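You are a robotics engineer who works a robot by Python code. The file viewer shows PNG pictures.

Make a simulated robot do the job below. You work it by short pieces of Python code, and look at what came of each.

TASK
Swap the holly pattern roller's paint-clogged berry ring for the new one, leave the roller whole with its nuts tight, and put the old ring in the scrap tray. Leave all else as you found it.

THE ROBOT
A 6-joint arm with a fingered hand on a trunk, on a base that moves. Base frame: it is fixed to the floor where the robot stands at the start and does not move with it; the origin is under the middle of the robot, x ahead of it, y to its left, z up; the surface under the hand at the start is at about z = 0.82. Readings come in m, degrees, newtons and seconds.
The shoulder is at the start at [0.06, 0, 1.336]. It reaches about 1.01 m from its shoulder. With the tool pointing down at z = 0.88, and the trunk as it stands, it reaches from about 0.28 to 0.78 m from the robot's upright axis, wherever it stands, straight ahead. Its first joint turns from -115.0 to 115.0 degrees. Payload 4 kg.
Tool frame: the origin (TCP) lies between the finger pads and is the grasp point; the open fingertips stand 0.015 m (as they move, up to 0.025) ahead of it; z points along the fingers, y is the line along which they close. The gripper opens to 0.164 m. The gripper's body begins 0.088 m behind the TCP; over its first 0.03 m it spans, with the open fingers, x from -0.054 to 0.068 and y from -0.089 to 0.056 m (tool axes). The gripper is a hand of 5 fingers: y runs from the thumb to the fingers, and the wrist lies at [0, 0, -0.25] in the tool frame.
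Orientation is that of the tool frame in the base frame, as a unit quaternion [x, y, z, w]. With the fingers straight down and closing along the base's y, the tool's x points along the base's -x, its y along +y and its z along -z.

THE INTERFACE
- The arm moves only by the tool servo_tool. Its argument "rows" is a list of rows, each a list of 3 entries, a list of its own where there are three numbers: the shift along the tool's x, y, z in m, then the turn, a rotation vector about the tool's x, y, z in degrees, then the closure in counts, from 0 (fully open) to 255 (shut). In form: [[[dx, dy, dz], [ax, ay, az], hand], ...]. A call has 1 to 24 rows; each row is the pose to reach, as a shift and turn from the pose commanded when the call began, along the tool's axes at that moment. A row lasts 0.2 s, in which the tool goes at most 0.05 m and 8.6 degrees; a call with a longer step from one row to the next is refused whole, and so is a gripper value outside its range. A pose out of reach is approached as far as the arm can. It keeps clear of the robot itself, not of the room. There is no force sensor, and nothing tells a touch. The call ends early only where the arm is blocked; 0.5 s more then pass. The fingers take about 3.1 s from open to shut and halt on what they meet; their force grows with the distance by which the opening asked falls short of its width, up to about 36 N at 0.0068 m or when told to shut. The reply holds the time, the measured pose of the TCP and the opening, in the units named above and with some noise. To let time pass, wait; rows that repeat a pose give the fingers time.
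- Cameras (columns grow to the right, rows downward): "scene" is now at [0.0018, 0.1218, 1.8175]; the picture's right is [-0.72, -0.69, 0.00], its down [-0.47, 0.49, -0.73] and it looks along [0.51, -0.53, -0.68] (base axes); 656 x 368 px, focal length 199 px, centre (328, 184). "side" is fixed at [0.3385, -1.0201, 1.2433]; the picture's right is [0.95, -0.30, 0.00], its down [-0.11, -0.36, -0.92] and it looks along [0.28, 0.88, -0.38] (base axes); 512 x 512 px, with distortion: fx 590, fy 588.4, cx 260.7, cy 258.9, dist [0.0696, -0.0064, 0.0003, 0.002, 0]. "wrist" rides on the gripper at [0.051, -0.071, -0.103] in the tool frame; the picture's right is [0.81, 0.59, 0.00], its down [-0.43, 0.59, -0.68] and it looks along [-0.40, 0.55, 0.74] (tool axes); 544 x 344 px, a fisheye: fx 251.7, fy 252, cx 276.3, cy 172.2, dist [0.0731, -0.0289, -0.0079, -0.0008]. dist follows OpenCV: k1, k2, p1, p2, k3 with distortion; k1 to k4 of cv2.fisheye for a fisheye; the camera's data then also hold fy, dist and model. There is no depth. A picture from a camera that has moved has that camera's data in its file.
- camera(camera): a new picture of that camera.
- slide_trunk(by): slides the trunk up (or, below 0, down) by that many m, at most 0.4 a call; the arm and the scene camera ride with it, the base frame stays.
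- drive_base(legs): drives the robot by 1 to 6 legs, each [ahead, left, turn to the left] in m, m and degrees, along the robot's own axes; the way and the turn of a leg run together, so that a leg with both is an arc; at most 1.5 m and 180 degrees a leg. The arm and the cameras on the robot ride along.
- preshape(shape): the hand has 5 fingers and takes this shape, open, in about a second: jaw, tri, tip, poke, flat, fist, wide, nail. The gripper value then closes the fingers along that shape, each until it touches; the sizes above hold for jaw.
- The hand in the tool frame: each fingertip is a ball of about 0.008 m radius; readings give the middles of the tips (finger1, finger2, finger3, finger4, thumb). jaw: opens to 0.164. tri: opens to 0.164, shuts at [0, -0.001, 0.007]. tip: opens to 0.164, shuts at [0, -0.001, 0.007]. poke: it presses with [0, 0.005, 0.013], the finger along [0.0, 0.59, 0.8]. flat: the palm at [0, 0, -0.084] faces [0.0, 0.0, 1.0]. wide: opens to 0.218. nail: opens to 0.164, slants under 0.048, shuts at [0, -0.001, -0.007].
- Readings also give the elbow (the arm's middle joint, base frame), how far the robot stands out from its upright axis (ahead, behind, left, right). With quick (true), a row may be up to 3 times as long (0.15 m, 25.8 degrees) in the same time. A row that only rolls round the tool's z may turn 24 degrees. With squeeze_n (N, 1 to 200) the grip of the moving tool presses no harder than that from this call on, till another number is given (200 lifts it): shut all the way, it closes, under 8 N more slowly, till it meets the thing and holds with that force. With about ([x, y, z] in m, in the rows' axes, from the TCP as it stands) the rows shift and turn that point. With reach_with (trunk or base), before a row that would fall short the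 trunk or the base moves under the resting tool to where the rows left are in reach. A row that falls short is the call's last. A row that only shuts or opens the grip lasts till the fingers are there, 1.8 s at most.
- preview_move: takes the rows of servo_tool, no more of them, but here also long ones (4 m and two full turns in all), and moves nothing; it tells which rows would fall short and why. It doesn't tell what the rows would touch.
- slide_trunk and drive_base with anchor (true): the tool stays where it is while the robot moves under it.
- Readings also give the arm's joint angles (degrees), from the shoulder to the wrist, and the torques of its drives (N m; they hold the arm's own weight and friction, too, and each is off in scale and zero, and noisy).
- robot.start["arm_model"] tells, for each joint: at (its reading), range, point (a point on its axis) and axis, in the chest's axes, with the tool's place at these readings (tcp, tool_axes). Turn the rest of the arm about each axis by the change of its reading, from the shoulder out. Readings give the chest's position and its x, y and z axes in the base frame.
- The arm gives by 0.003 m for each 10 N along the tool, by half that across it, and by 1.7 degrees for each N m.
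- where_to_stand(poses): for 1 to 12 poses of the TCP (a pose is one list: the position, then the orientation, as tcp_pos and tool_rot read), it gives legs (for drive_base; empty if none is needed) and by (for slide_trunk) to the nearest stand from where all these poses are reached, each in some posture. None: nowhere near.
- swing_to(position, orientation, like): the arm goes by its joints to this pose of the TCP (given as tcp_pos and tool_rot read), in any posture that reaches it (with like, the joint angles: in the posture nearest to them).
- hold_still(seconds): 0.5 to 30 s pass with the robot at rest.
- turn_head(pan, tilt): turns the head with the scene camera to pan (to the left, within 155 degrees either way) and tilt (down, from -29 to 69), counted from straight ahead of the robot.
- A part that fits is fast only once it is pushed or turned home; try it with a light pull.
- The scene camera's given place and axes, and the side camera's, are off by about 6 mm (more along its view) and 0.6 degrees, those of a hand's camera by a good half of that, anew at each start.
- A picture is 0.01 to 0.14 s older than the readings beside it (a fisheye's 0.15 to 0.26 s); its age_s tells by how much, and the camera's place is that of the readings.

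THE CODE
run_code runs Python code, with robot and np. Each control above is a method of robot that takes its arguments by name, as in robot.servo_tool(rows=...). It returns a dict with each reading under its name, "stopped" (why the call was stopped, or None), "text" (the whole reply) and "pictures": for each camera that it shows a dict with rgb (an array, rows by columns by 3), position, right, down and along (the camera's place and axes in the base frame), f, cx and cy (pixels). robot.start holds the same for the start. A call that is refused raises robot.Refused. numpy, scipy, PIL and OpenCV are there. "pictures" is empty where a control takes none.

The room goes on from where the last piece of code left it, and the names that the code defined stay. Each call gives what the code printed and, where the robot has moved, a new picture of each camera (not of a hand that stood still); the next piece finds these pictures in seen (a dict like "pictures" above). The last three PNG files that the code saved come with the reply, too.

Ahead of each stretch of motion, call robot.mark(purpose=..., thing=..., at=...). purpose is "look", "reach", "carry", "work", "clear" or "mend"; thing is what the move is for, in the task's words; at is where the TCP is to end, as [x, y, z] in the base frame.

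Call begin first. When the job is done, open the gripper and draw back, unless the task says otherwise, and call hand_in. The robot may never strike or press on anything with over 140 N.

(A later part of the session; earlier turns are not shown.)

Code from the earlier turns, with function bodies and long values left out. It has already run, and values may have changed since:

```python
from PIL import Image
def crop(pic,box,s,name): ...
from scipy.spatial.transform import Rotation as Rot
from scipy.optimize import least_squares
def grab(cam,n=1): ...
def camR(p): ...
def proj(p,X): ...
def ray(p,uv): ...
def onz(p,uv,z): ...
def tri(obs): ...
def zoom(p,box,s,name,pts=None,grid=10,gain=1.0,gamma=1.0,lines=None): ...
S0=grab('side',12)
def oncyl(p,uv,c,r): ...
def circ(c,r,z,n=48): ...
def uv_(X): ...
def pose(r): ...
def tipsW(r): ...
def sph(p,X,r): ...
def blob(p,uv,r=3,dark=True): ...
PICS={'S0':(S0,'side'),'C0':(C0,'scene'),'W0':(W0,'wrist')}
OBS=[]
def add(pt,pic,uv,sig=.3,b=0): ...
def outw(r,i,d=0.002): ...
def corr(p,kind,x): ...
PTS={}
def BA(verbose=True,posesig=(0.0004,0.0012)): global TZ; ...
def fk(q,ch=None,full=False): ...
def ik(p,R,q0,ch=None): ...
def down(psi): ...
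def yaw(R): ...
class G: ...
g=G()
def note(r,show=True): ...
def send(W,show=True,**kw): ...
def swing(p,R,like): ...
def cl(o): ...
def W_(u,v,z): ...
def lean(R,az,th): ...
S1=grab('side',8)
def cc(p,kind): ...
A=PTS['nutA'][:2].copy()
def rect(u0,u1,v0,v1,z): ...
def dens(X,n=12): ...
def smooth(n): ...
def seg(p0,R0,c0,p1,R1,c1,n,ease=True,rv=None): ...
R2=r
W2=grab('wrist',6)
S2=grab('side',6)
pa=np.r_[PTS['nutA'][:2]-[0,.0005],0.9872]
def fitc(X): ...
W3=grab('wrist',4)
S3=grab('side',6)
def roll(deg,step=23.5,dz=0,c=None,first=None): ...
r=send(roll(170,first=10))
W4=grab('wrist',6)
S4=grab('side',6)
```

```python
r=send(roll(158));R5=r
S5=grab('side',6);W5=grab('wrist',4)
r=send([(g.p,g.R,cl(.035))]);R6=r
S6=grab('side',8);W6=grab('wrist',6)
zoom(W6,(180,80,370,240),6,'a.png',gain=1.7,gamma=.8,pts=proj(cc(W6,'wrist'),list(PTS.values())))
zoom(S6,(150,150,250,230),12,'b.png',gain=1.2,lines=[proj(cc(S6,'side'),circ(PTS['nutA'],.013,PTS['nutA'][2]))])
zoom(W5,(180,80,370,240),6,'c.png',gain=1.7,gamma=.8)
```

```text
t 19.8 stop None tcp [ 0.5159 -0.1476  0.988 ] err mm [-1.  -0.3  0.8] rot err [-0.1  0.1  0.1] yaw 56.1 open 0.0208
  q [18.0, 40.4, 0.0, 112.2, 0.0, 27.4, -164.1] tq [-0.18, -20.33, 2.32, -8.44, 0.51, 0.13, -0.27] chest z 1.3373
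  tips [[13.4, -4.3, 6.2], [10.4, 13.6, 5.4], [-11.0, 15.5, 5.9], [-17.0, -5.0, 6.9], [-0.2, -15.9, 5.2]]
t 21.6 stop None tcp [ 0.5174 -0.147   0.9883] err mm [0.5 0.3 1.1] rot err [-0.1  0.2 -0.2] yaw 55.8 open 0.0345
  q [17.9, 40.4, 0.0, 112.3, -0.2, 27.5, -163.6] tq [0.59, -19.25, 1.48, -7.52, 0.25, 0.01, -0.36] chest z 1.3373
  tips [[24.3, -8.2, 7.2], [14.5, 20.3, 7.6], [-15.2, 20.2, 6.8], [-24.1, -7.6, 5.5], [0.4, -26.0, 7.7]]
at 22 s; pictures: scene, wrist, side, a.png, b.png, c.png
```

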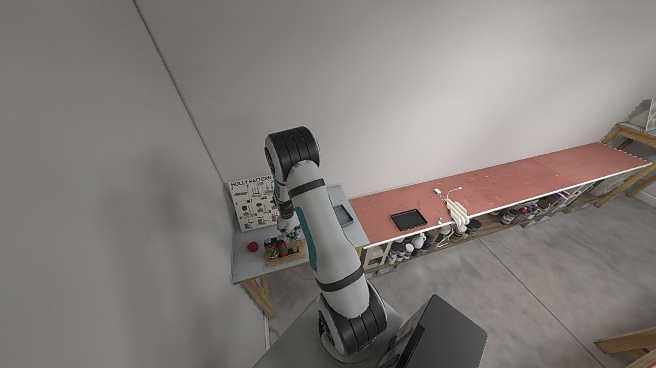

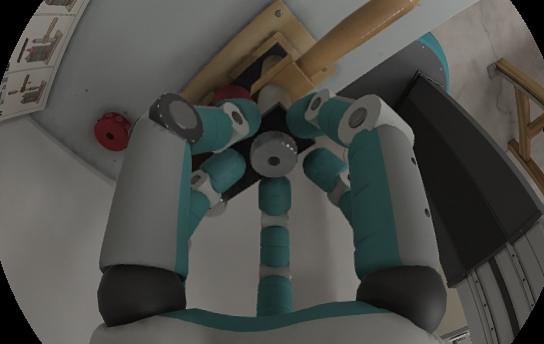

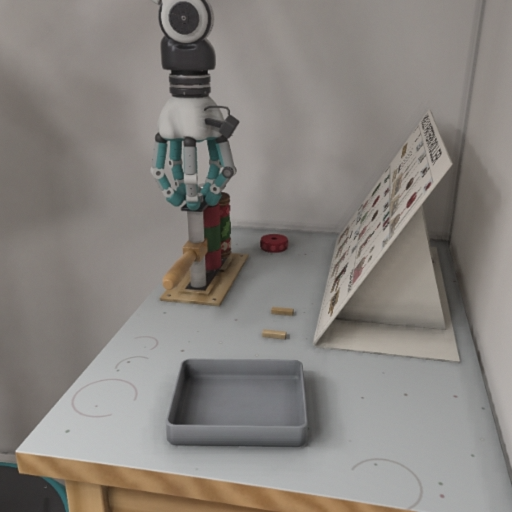

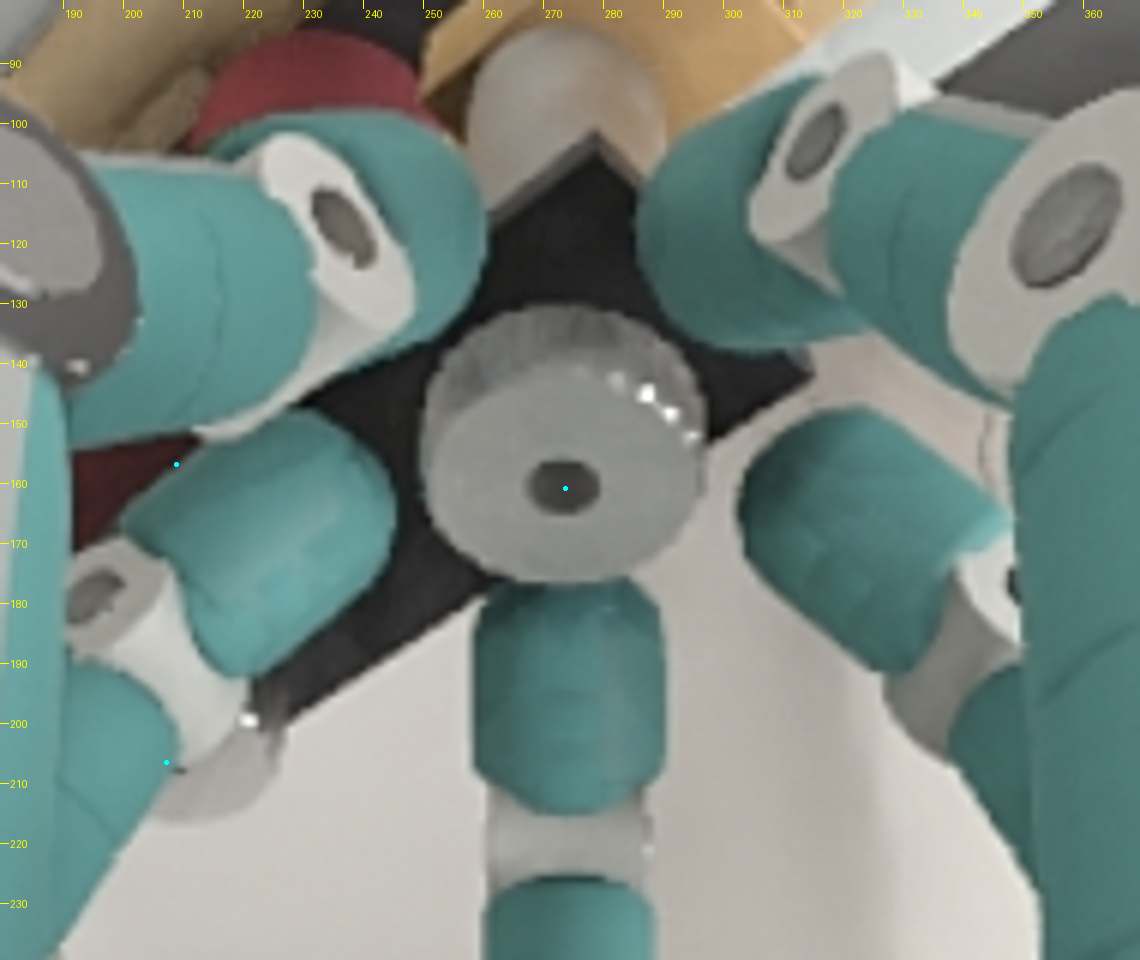

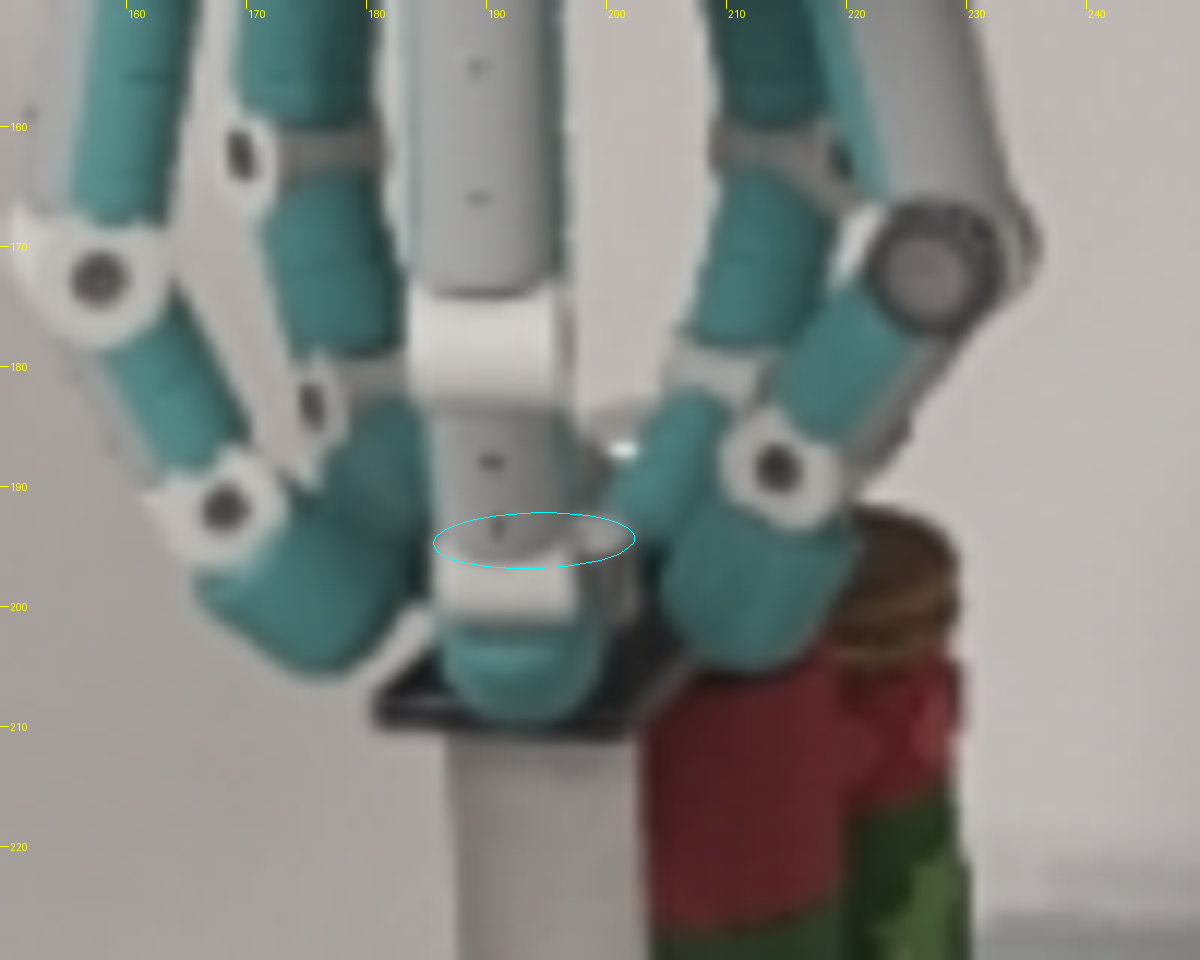

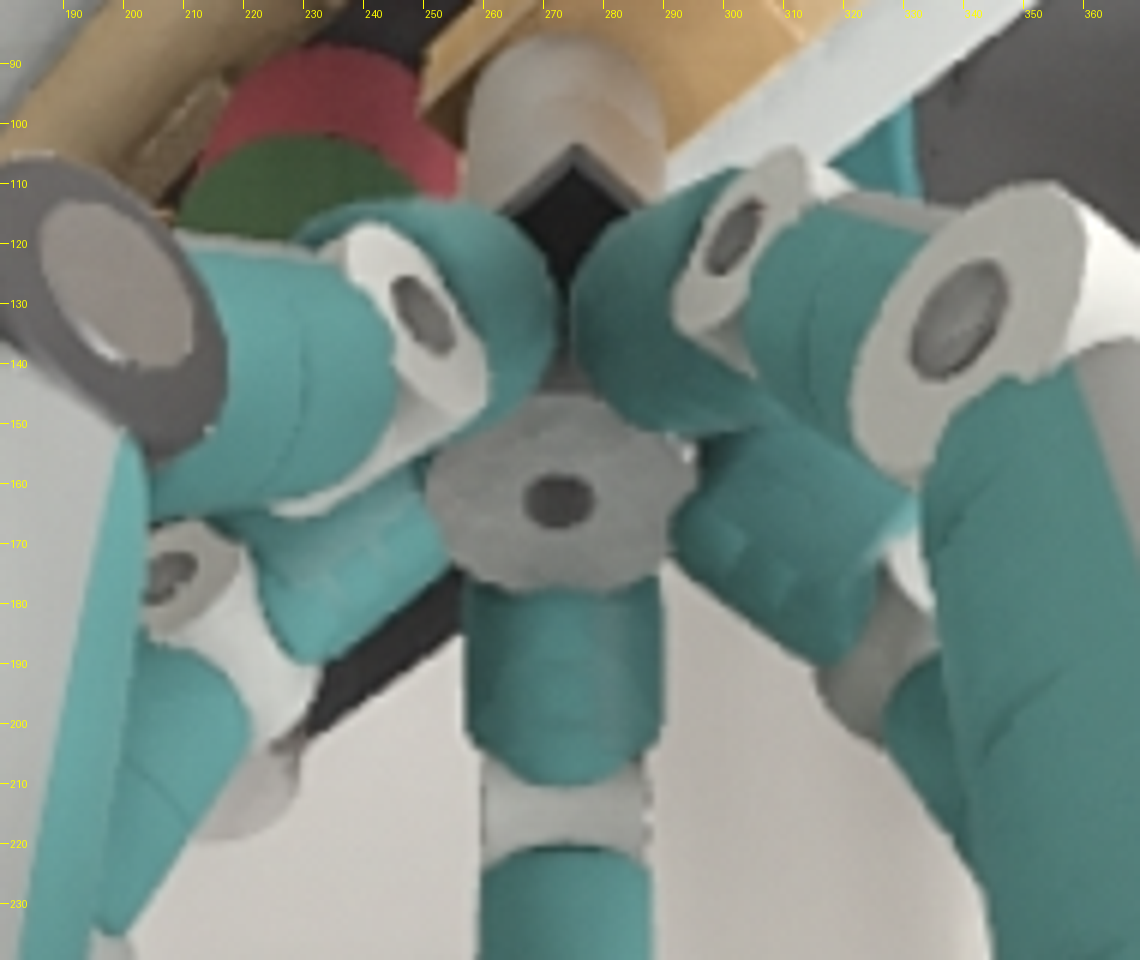

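```python
def roll(deg,step=23.5,dz=0,c=None,first=None,last=None):
    s=np.sign(deg);D=abs(deg);f=first or 0;l=last or 0
    n=int(np.ceil((D-f-l)/step));a=f+np.arange(1,n+1)/n*(D-f-l)
    a=np.r_[[f] if f else [],a,[D] if l else []]*s
    return [(g.p+[0,0,dz*x/deg],Rot.from_euler('z',x,degrees=True)*g.R,g.c if c is None else c) for x in a]
r=send(roll(-328,last=3));R7=r
S7=grab('side',10);W7=grab('wrist',6)
def pair(pics,box,s,name,**kw):
    ims=[zoom(p,box,s,'/tmp/t.png',**kw) for p in pics]
    o=Image.new('RGB',(sum(i.width for i in ims),ims[0].height));x=0
    for i in ims:o.paste(i,(x,0));x+=i.width
    o.save(name)
pair([S1,S7],(175,180,215,220),16,'a.png',gain=1.3,gamma=.8)
pair([W3,W7],(235,100,315,200),8,'b.png',gain=1.7,gamma=.8)
for S in (S0,S1,S2,S7): print(np.round(S['avg'][189:208,193:196].mean((1,2))).astype(int))
```

```text
t 25.1 stop None tcp [ 0.5164 -0.1478  0.9876] err mm [-0.5 -0.5  0.4] rot err [ 0.2 -0.  -0.1] yaw 87.9 open 0.0345
  q [18.1, 40.4, 0.0, 112.3, 0.4, 27.2, 163.8] tq [0.14, -19.46, 1.54, -7.75, 0.09, 0.14, -0.38] chest z 1.3373
  tips [[24.3, -8.2, 7.2], [14.5, 20.3, 7.6], [-15.2, 20.2, 6.8], [-24.1, -7.6, 5.5], [0.4, -26.0, 7.7]]
[149 150 150 146 128  92  81 124 137 131 114 108 104 105 100  53  43  41  39]
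[148 149 149 146 130  95  84 128 149 143 119 110 106 106 101  56  46  44  40]
[149 149 150 144 115  79  72 113 136 132 110 103 101 103 100  56  46  44  40]
[ 79  75  72  81  89  65  96 105 111  87  71  66  65  63  52  27  23  28  29]
at 25 s; pictures: scene, wrist, side, a.png, t.png, b.png
```

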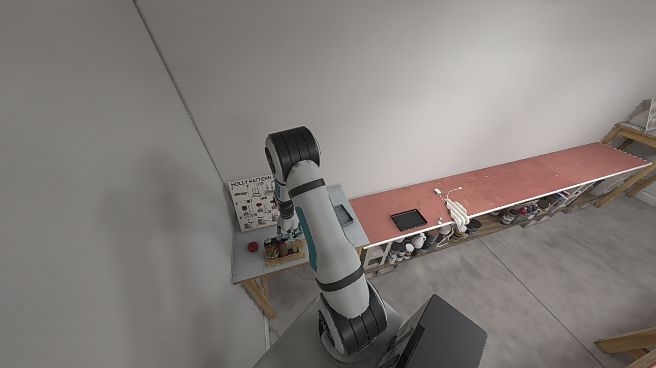

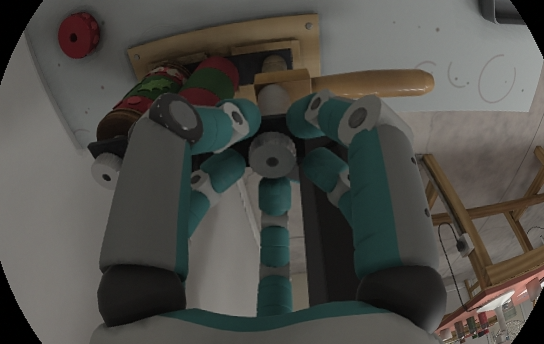

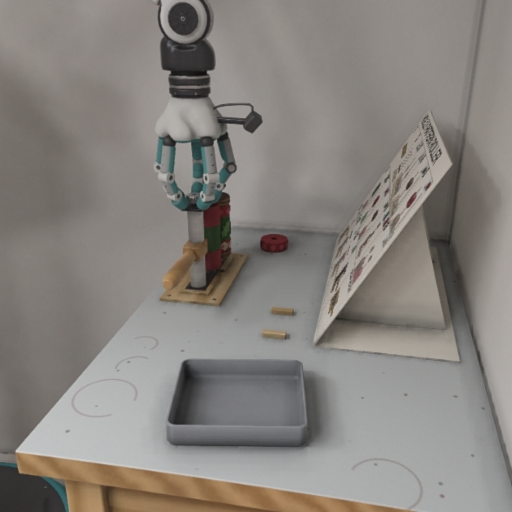

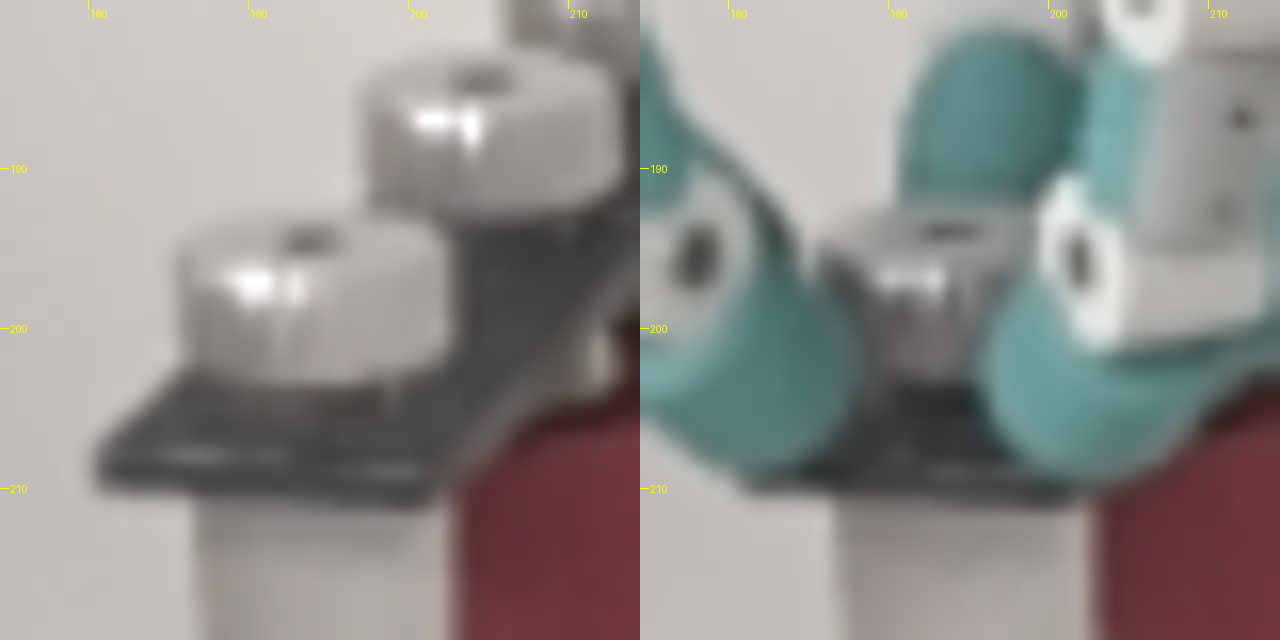

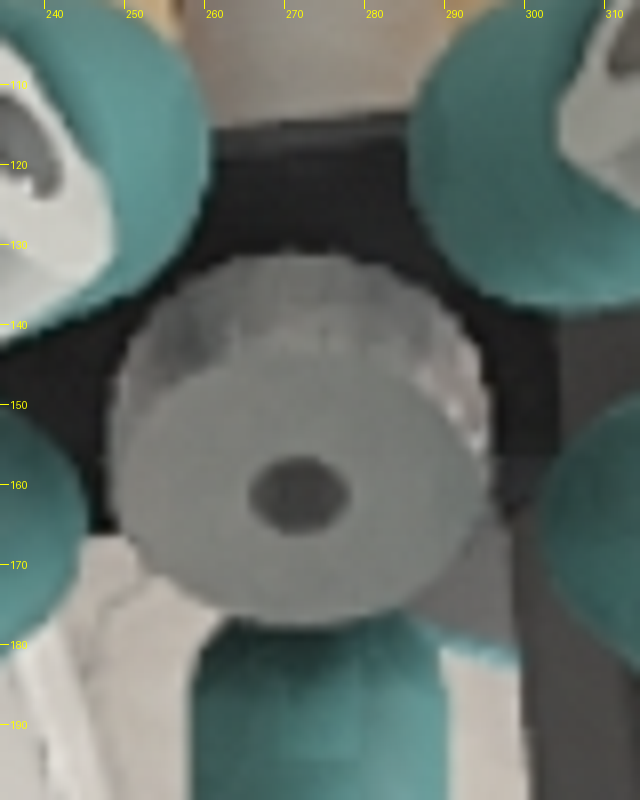

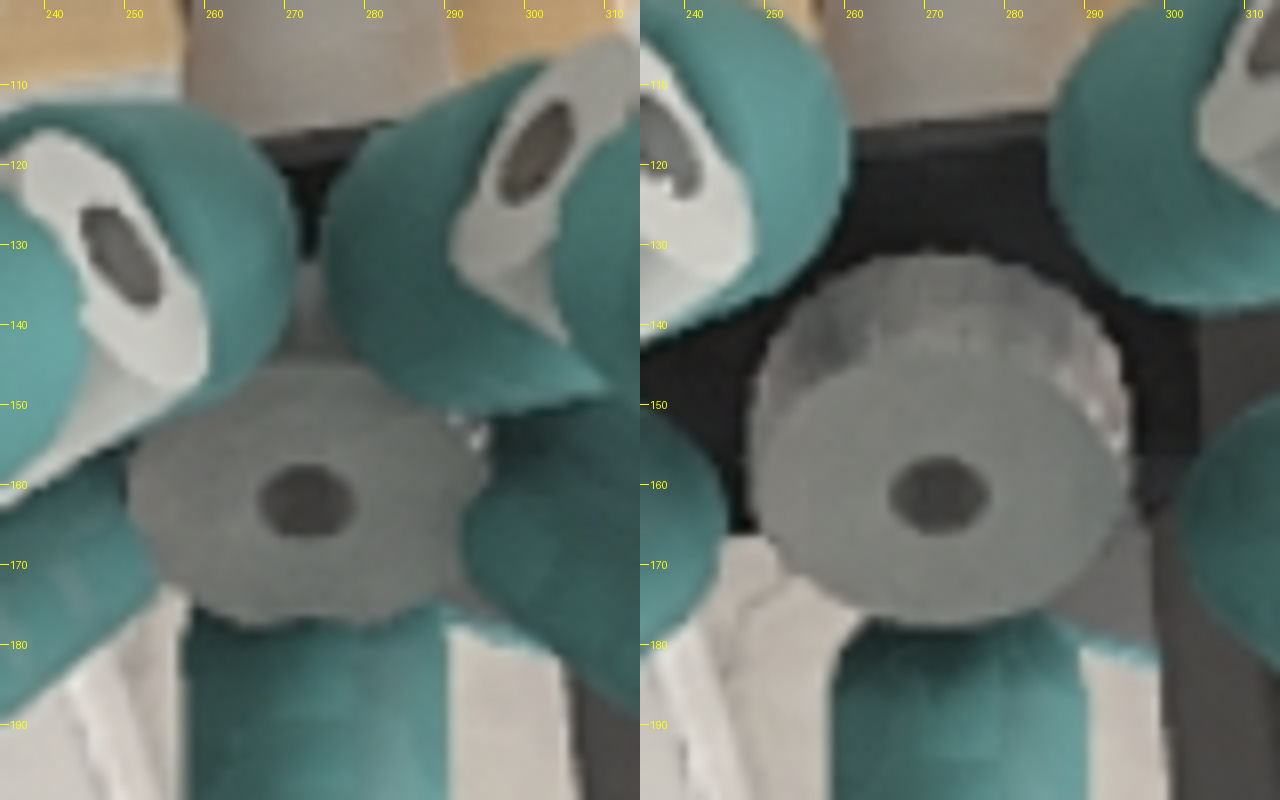

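```python
def pair(pics,box,s,name,**kw):
    ims=[zoom(p,box,s,name,**kw) for p in pics]
    o=Image.new('RGB',(sum(i.width for i in ims),ims[0].height));x=0
    for i in ims:o.paste(i,(x,0));x+=i.width
    o.save(name)
g.c0=cl(.035)
w=roll(328,dz=0.001,c=255)
try:
    r=send([(g.p,g.R,255)]+w)
except robot.Refused as e:
    print('refused',e);r=send([(g.p,g.R,255)]+roll(328,c=255))
S8=grab('side',6);W8=grab('wrist',4)
pair([S5,S8],(165,180,225,300),8,'a.png',gain=1.3,gamma=.8)
pair([W5,W8],(235,90,315,200),8,'b.png',gain=1.7,gamma=.8)
im=zoom(W4,(400,130,544,344),6,'c.png',gain=1.4,grid=0).rotate(165,expand=True);im.save('c.png')
```

```text
t 29.0 stop None tcp [ 0.5166 -0.1477  0.9881] err mm [-0.3 -0.4 -0.1] rot err [-0.1  0.1  0.1] yaw 56.1 open 0.0212
  q [17.9, 40.4, 0.0, 112.2, -0.1, 27.5, -163.9] tq [-0.3, -20.27, 1.75, -8.75, 0.45, -0.33, -0.3] chest z 1.3373
  tips [[15.0, -3.5, 6.0], [10.2, 13.3, 6.4], [-12.3, 14.2, 6.1], [-17.7, -5.4, 5.6], [-0.2, -16.7, 6.2]]
at 29 s; pictures: scene, wrist, side, a.png, b.png, c.png
```

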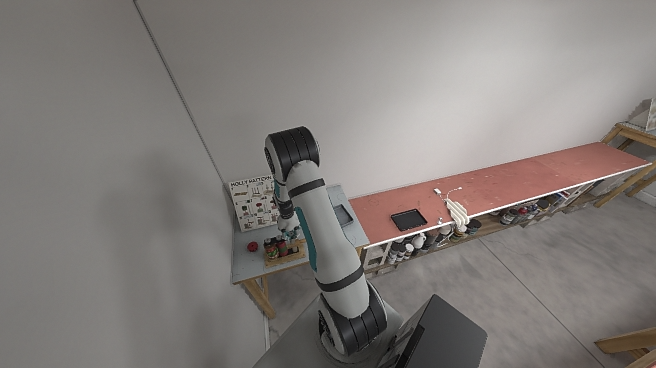

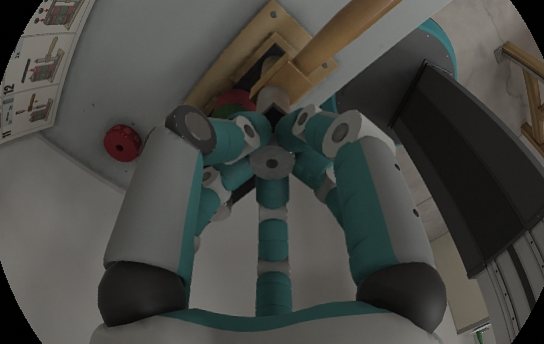

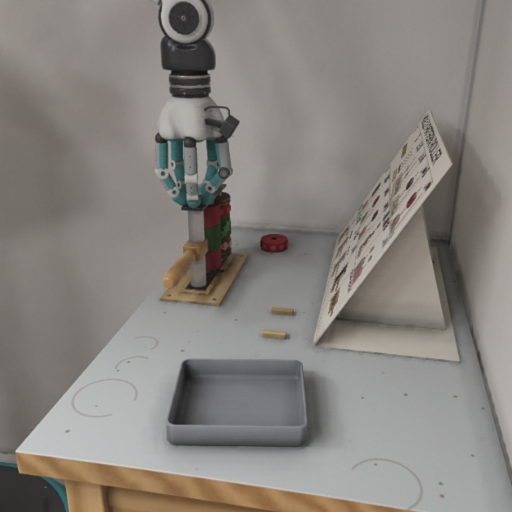

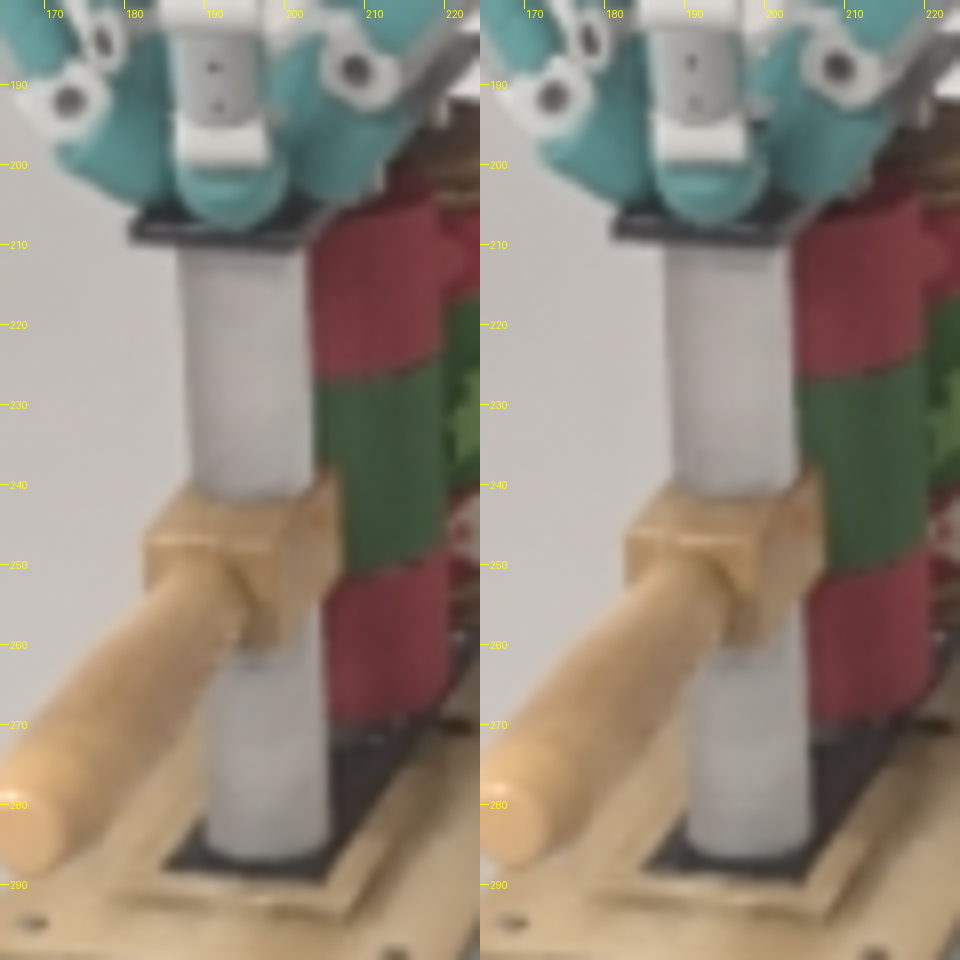

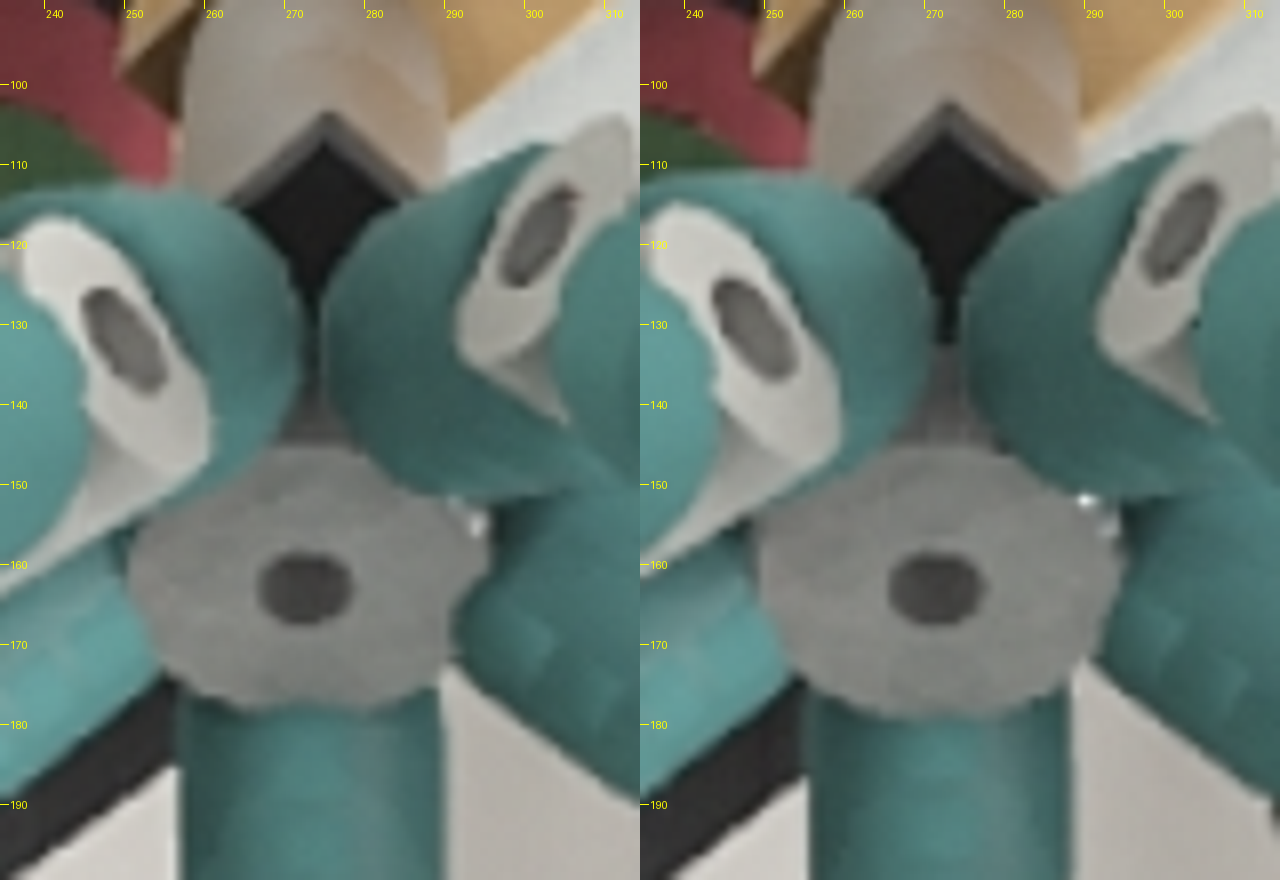

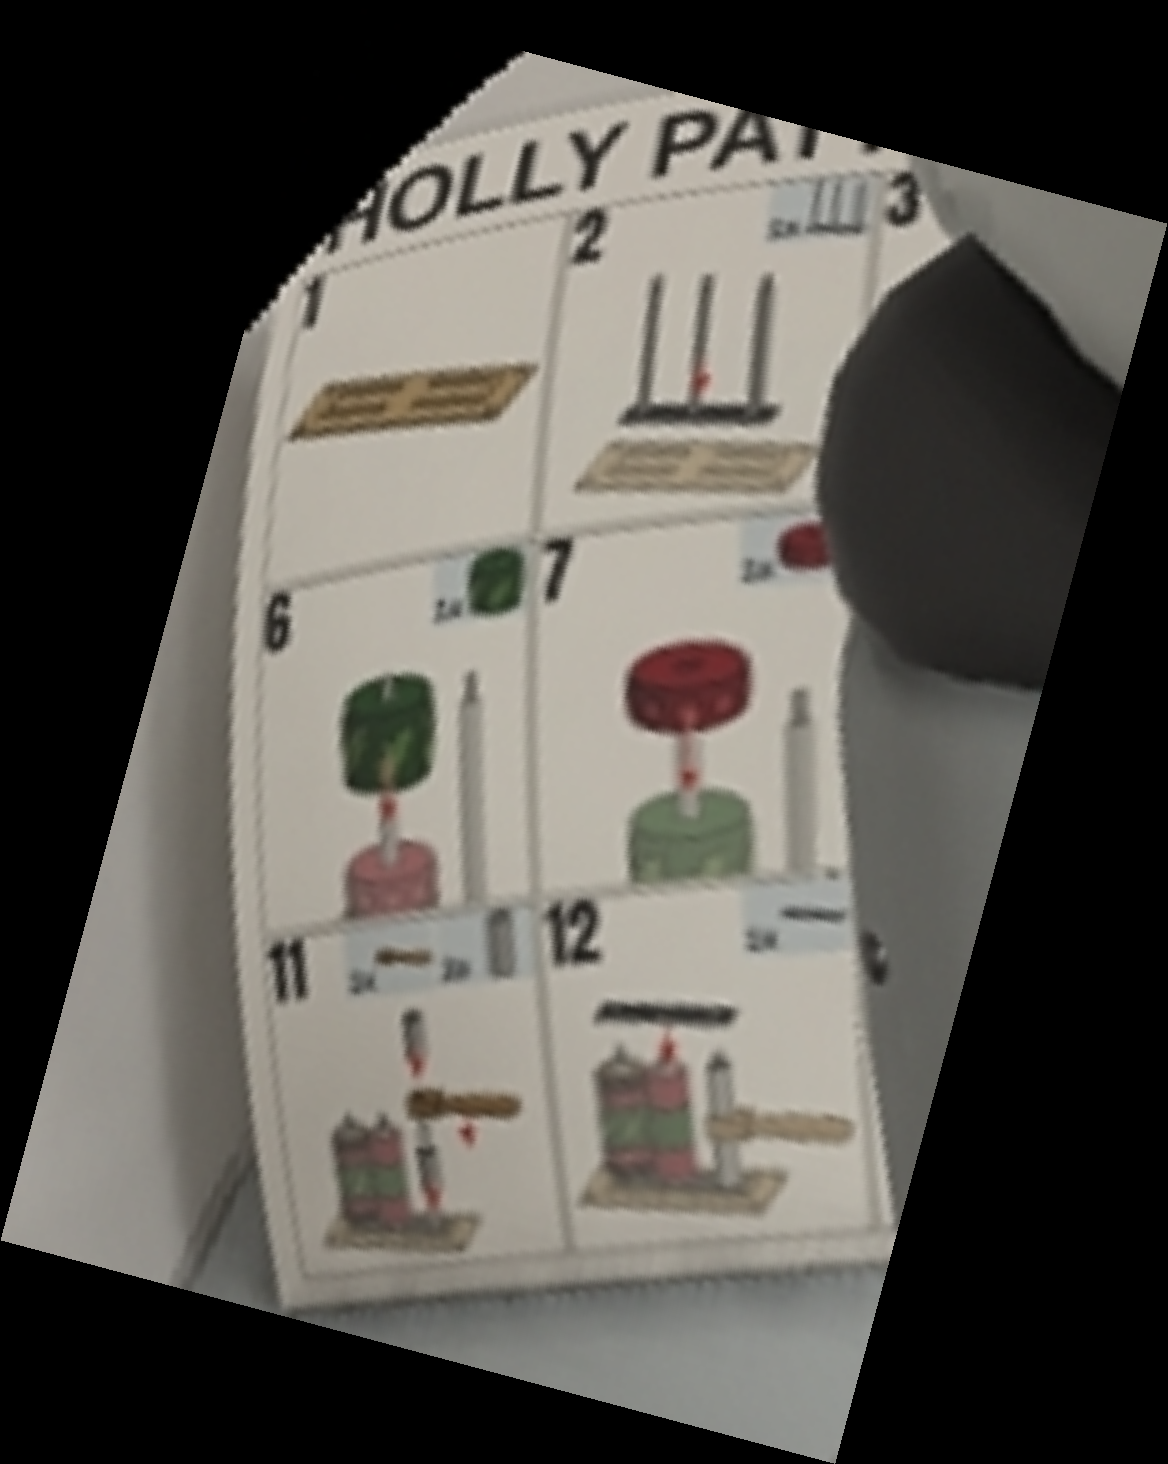

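```python
def stroke(deg,dz_back,dz,sq=20,op=.034):
    w=[(g.p,g.R,cl(op))]+roll(-deg,dz=dz_back,c=cl(op))
    send(w,show=False)
    return send([(g.p,g.R,255)]+roll(deg,dz=dz,c=255,last=3),squeeze_n=sq)
r=stroke(328,0,0.0022)
HS=[S5,S8];HW=[W5,W8]
HS.append(grab('side',6));HW.append(grab('wrist',4))
pair(HS[-3:],(165,180,225,300),7,'a.png',gain=1.3,gamma=.8)
pair(HW[-3:],(245,90,305,185),8,'b.png',gain=1.7,gamma=.8)
```

```text
t 38.3 stop None tcp [ 0.5166 -0.1473  0.9902] err mm [-0.3 -0.  -0.2] rot err [-0.2  0.1 -0.1] yaw 55.9 open 0.0198
  q [17.9, 40.2, 0.0, 112.2, -0.3, 27.7, -163.5] tq [0.54, -21.3, 1.46, -8.62, 0.4, -0.22, -0.38] chest z 1.3373
  tips [[14.4, -8.1, 5.8], [12.7, 12.6, 6.5], [-10.2, 16.1, 6.7], [-18.0, -4.0, 7.4], [1.1, -18.3, 5.7]]
at 38 s; pictures: scene, wrist, side, a.png, b.png
```

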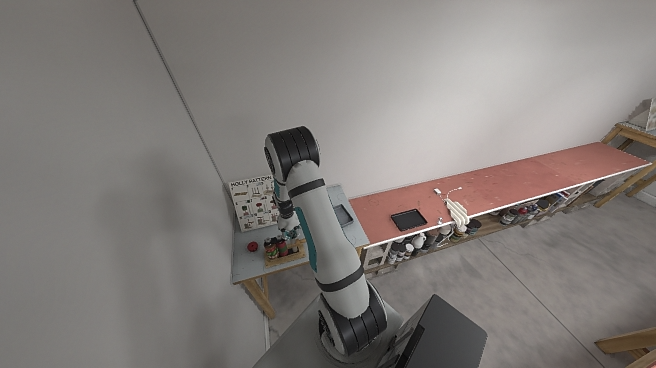

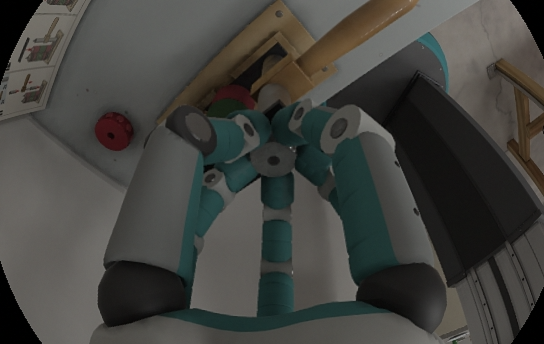

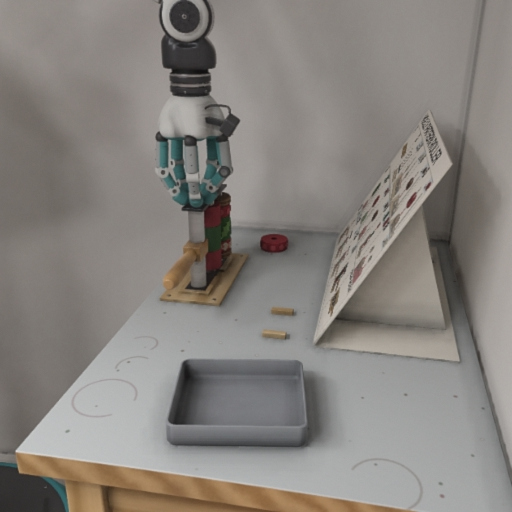

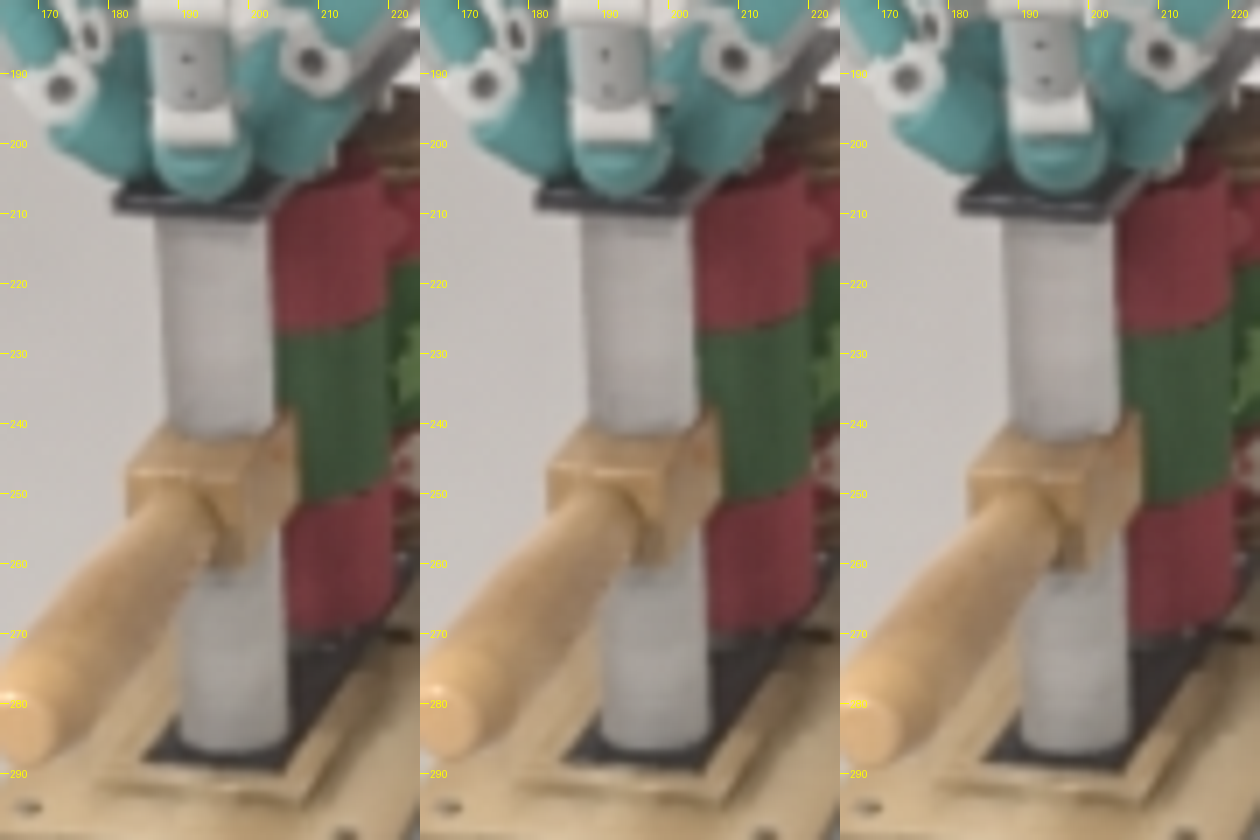

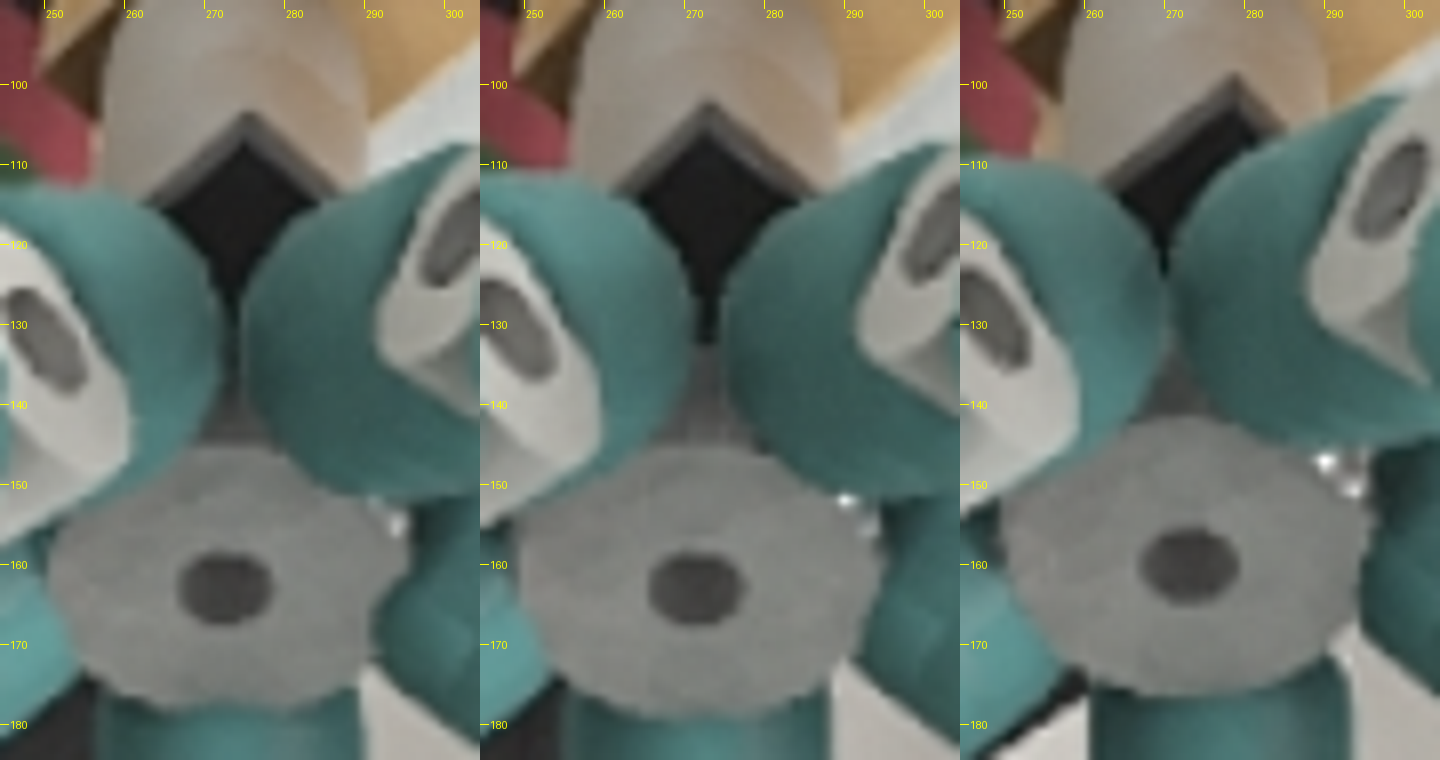

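```python
r=send([(g.p,g.R,cl(.034))]+roll(-328,dz=-0.0008,c=cl(.034),last=3))
S9=grab('side',10);W9=grab('wrist',6)
pair([S1,S7,S9],(178,182,210,216),14,'a.png',gain=1.3,gamma=.8)
pair([W7,W9],(235,100,315,200),8,'b.png',gain=1.7,gamma=.8)
for S in (S1,S7,S9): print(np.round(S['avg'][187:213,192:196].mean((1,2))).astype(int))
```

```text
t 43.1 stop None tcp [ 0.5172 -0.1466  0.9912] err mm [0.3 0.7 1.6] rot err [0.  0.  0.2] yaw 88.2 open 0.0333
  q [17.9, 40.0, 0.0, 112.4, 0.0, 27.6, 164.0] tq [0.56, -18.6, 1.77, -8.48, 0.17, -0.02, -0.32] chest z 1.3373
  tips [[23.3, -8.2, 7.8], [14.7, 20.3, 7.3], [-14.7, 21.1, 7.0], [-24.5, -6.9, 7.5], [0.2, -24.8, 6.9]]
[149 148 148 148 149 146 131 100  90 129 151 144 121 111 106 105  99  57  47  44  41  42  41  42  65  89]
[ 80  80  78  74  72  82  91  68  96 108 116  88  71  65  64  63  51  27  24  28  29  31  43  41  62  88]
[ 78  77  74  73  90  87  70  86 104 114  82  71  68  67  66  56  45  43  40  35  37  34  46  42  60  90]
at 43 s; pictures: scene, wrist, side, a.png, b.png
```

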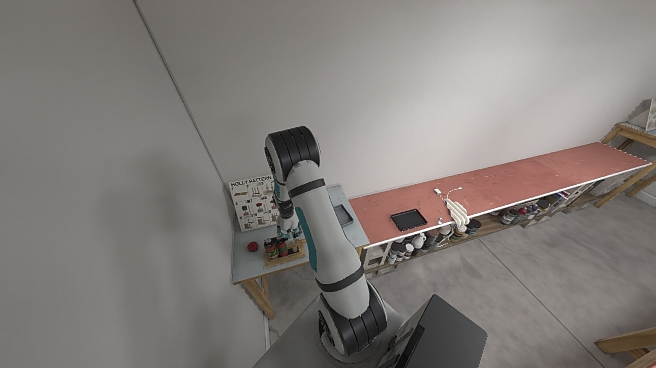

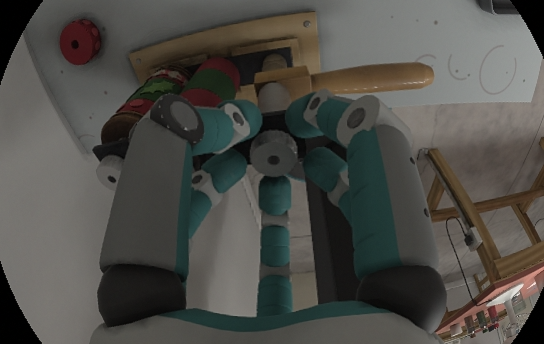

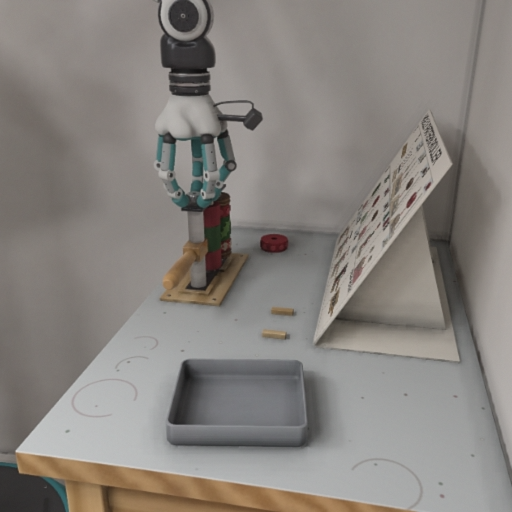

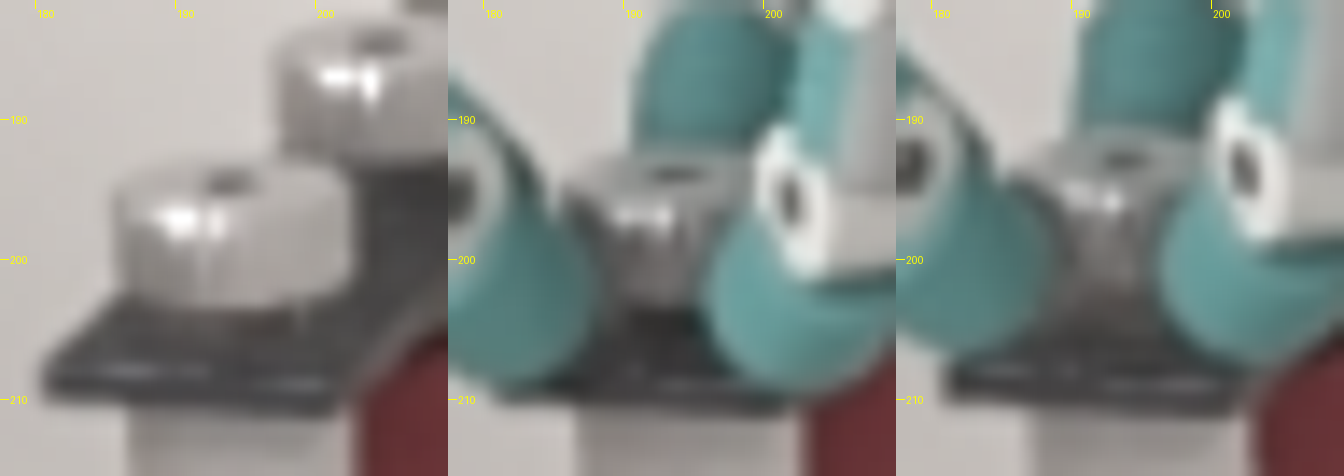

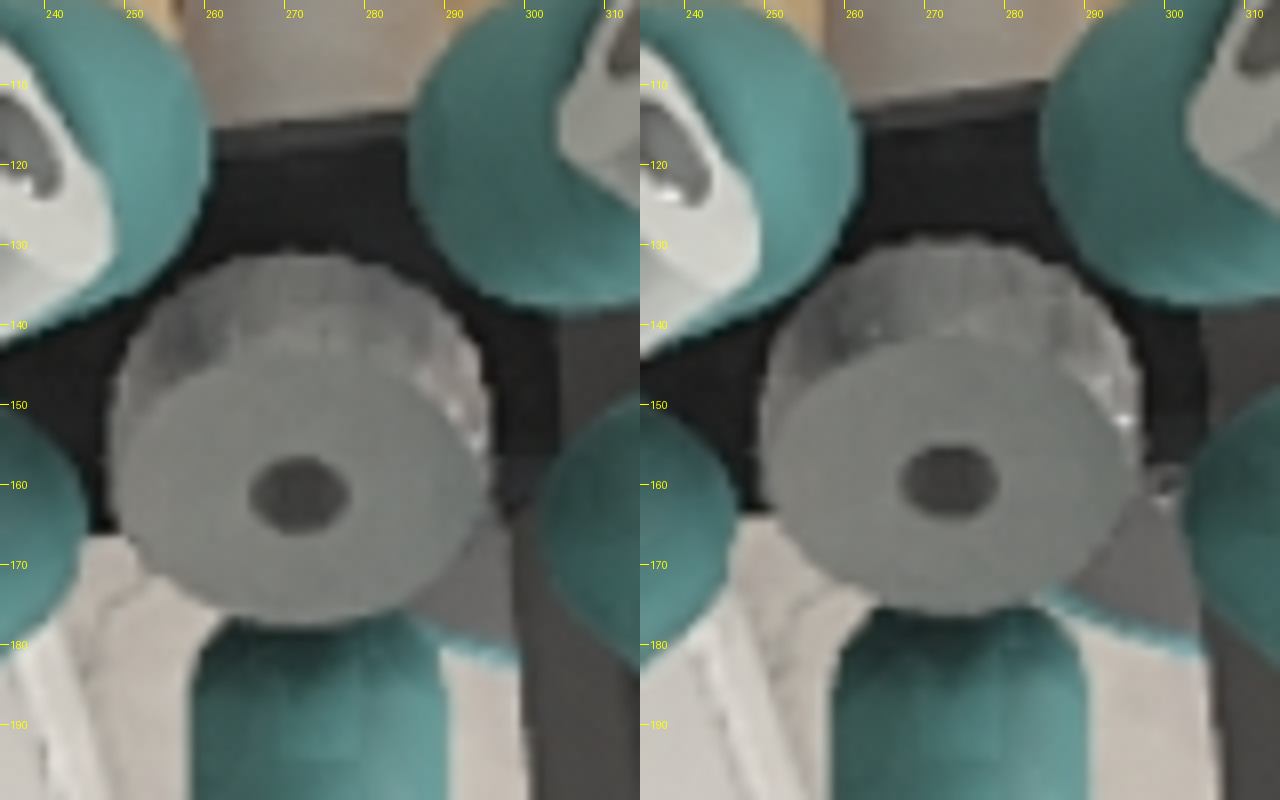

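```python
g.p0=g.p.copy()
p=g.p-[0,0,.001]
r=send([(p,g.R,255)],squeeze_n=200,show=False)
r=send(roll(328,dz=0.003,c=255,last=3))
HS.append(grab('side',6));HW.append(grab('wrist',4))
pair(HS[-3:],(165,180,225,300),7,'a.png',gain=1.3,gamma=.8)
pair(HW[-3:],(245,90,305,185),8,'b.png',gain=1.7,gamma=.8)
```

```text
t 47.5 stop None tcp [ 0.5181 -0.1452  0.9903] err mm [ 1.2  2.1 -1.3] rot err [ 0.3 -0.4  0.2] yaw 56.2 open 0.0188
  q [17.9, 39.8, 0.0, 112.8, 0.9, 27.0, -164.9] tq [3.69, -22.76, 1.49, -9.15, -0.5, 0.71, -0.34] chest z 1.3361
  tips [[7.8, -15.2, 2.5], [21.0, -6.8, -0.9], [13.6, 17.7, -0.7], [-1.1, 16.8, -8.5], [0.6, -13.2, 3.9]]
at 48 s; pictures: scene, wrist, side, a.png, b.png
```

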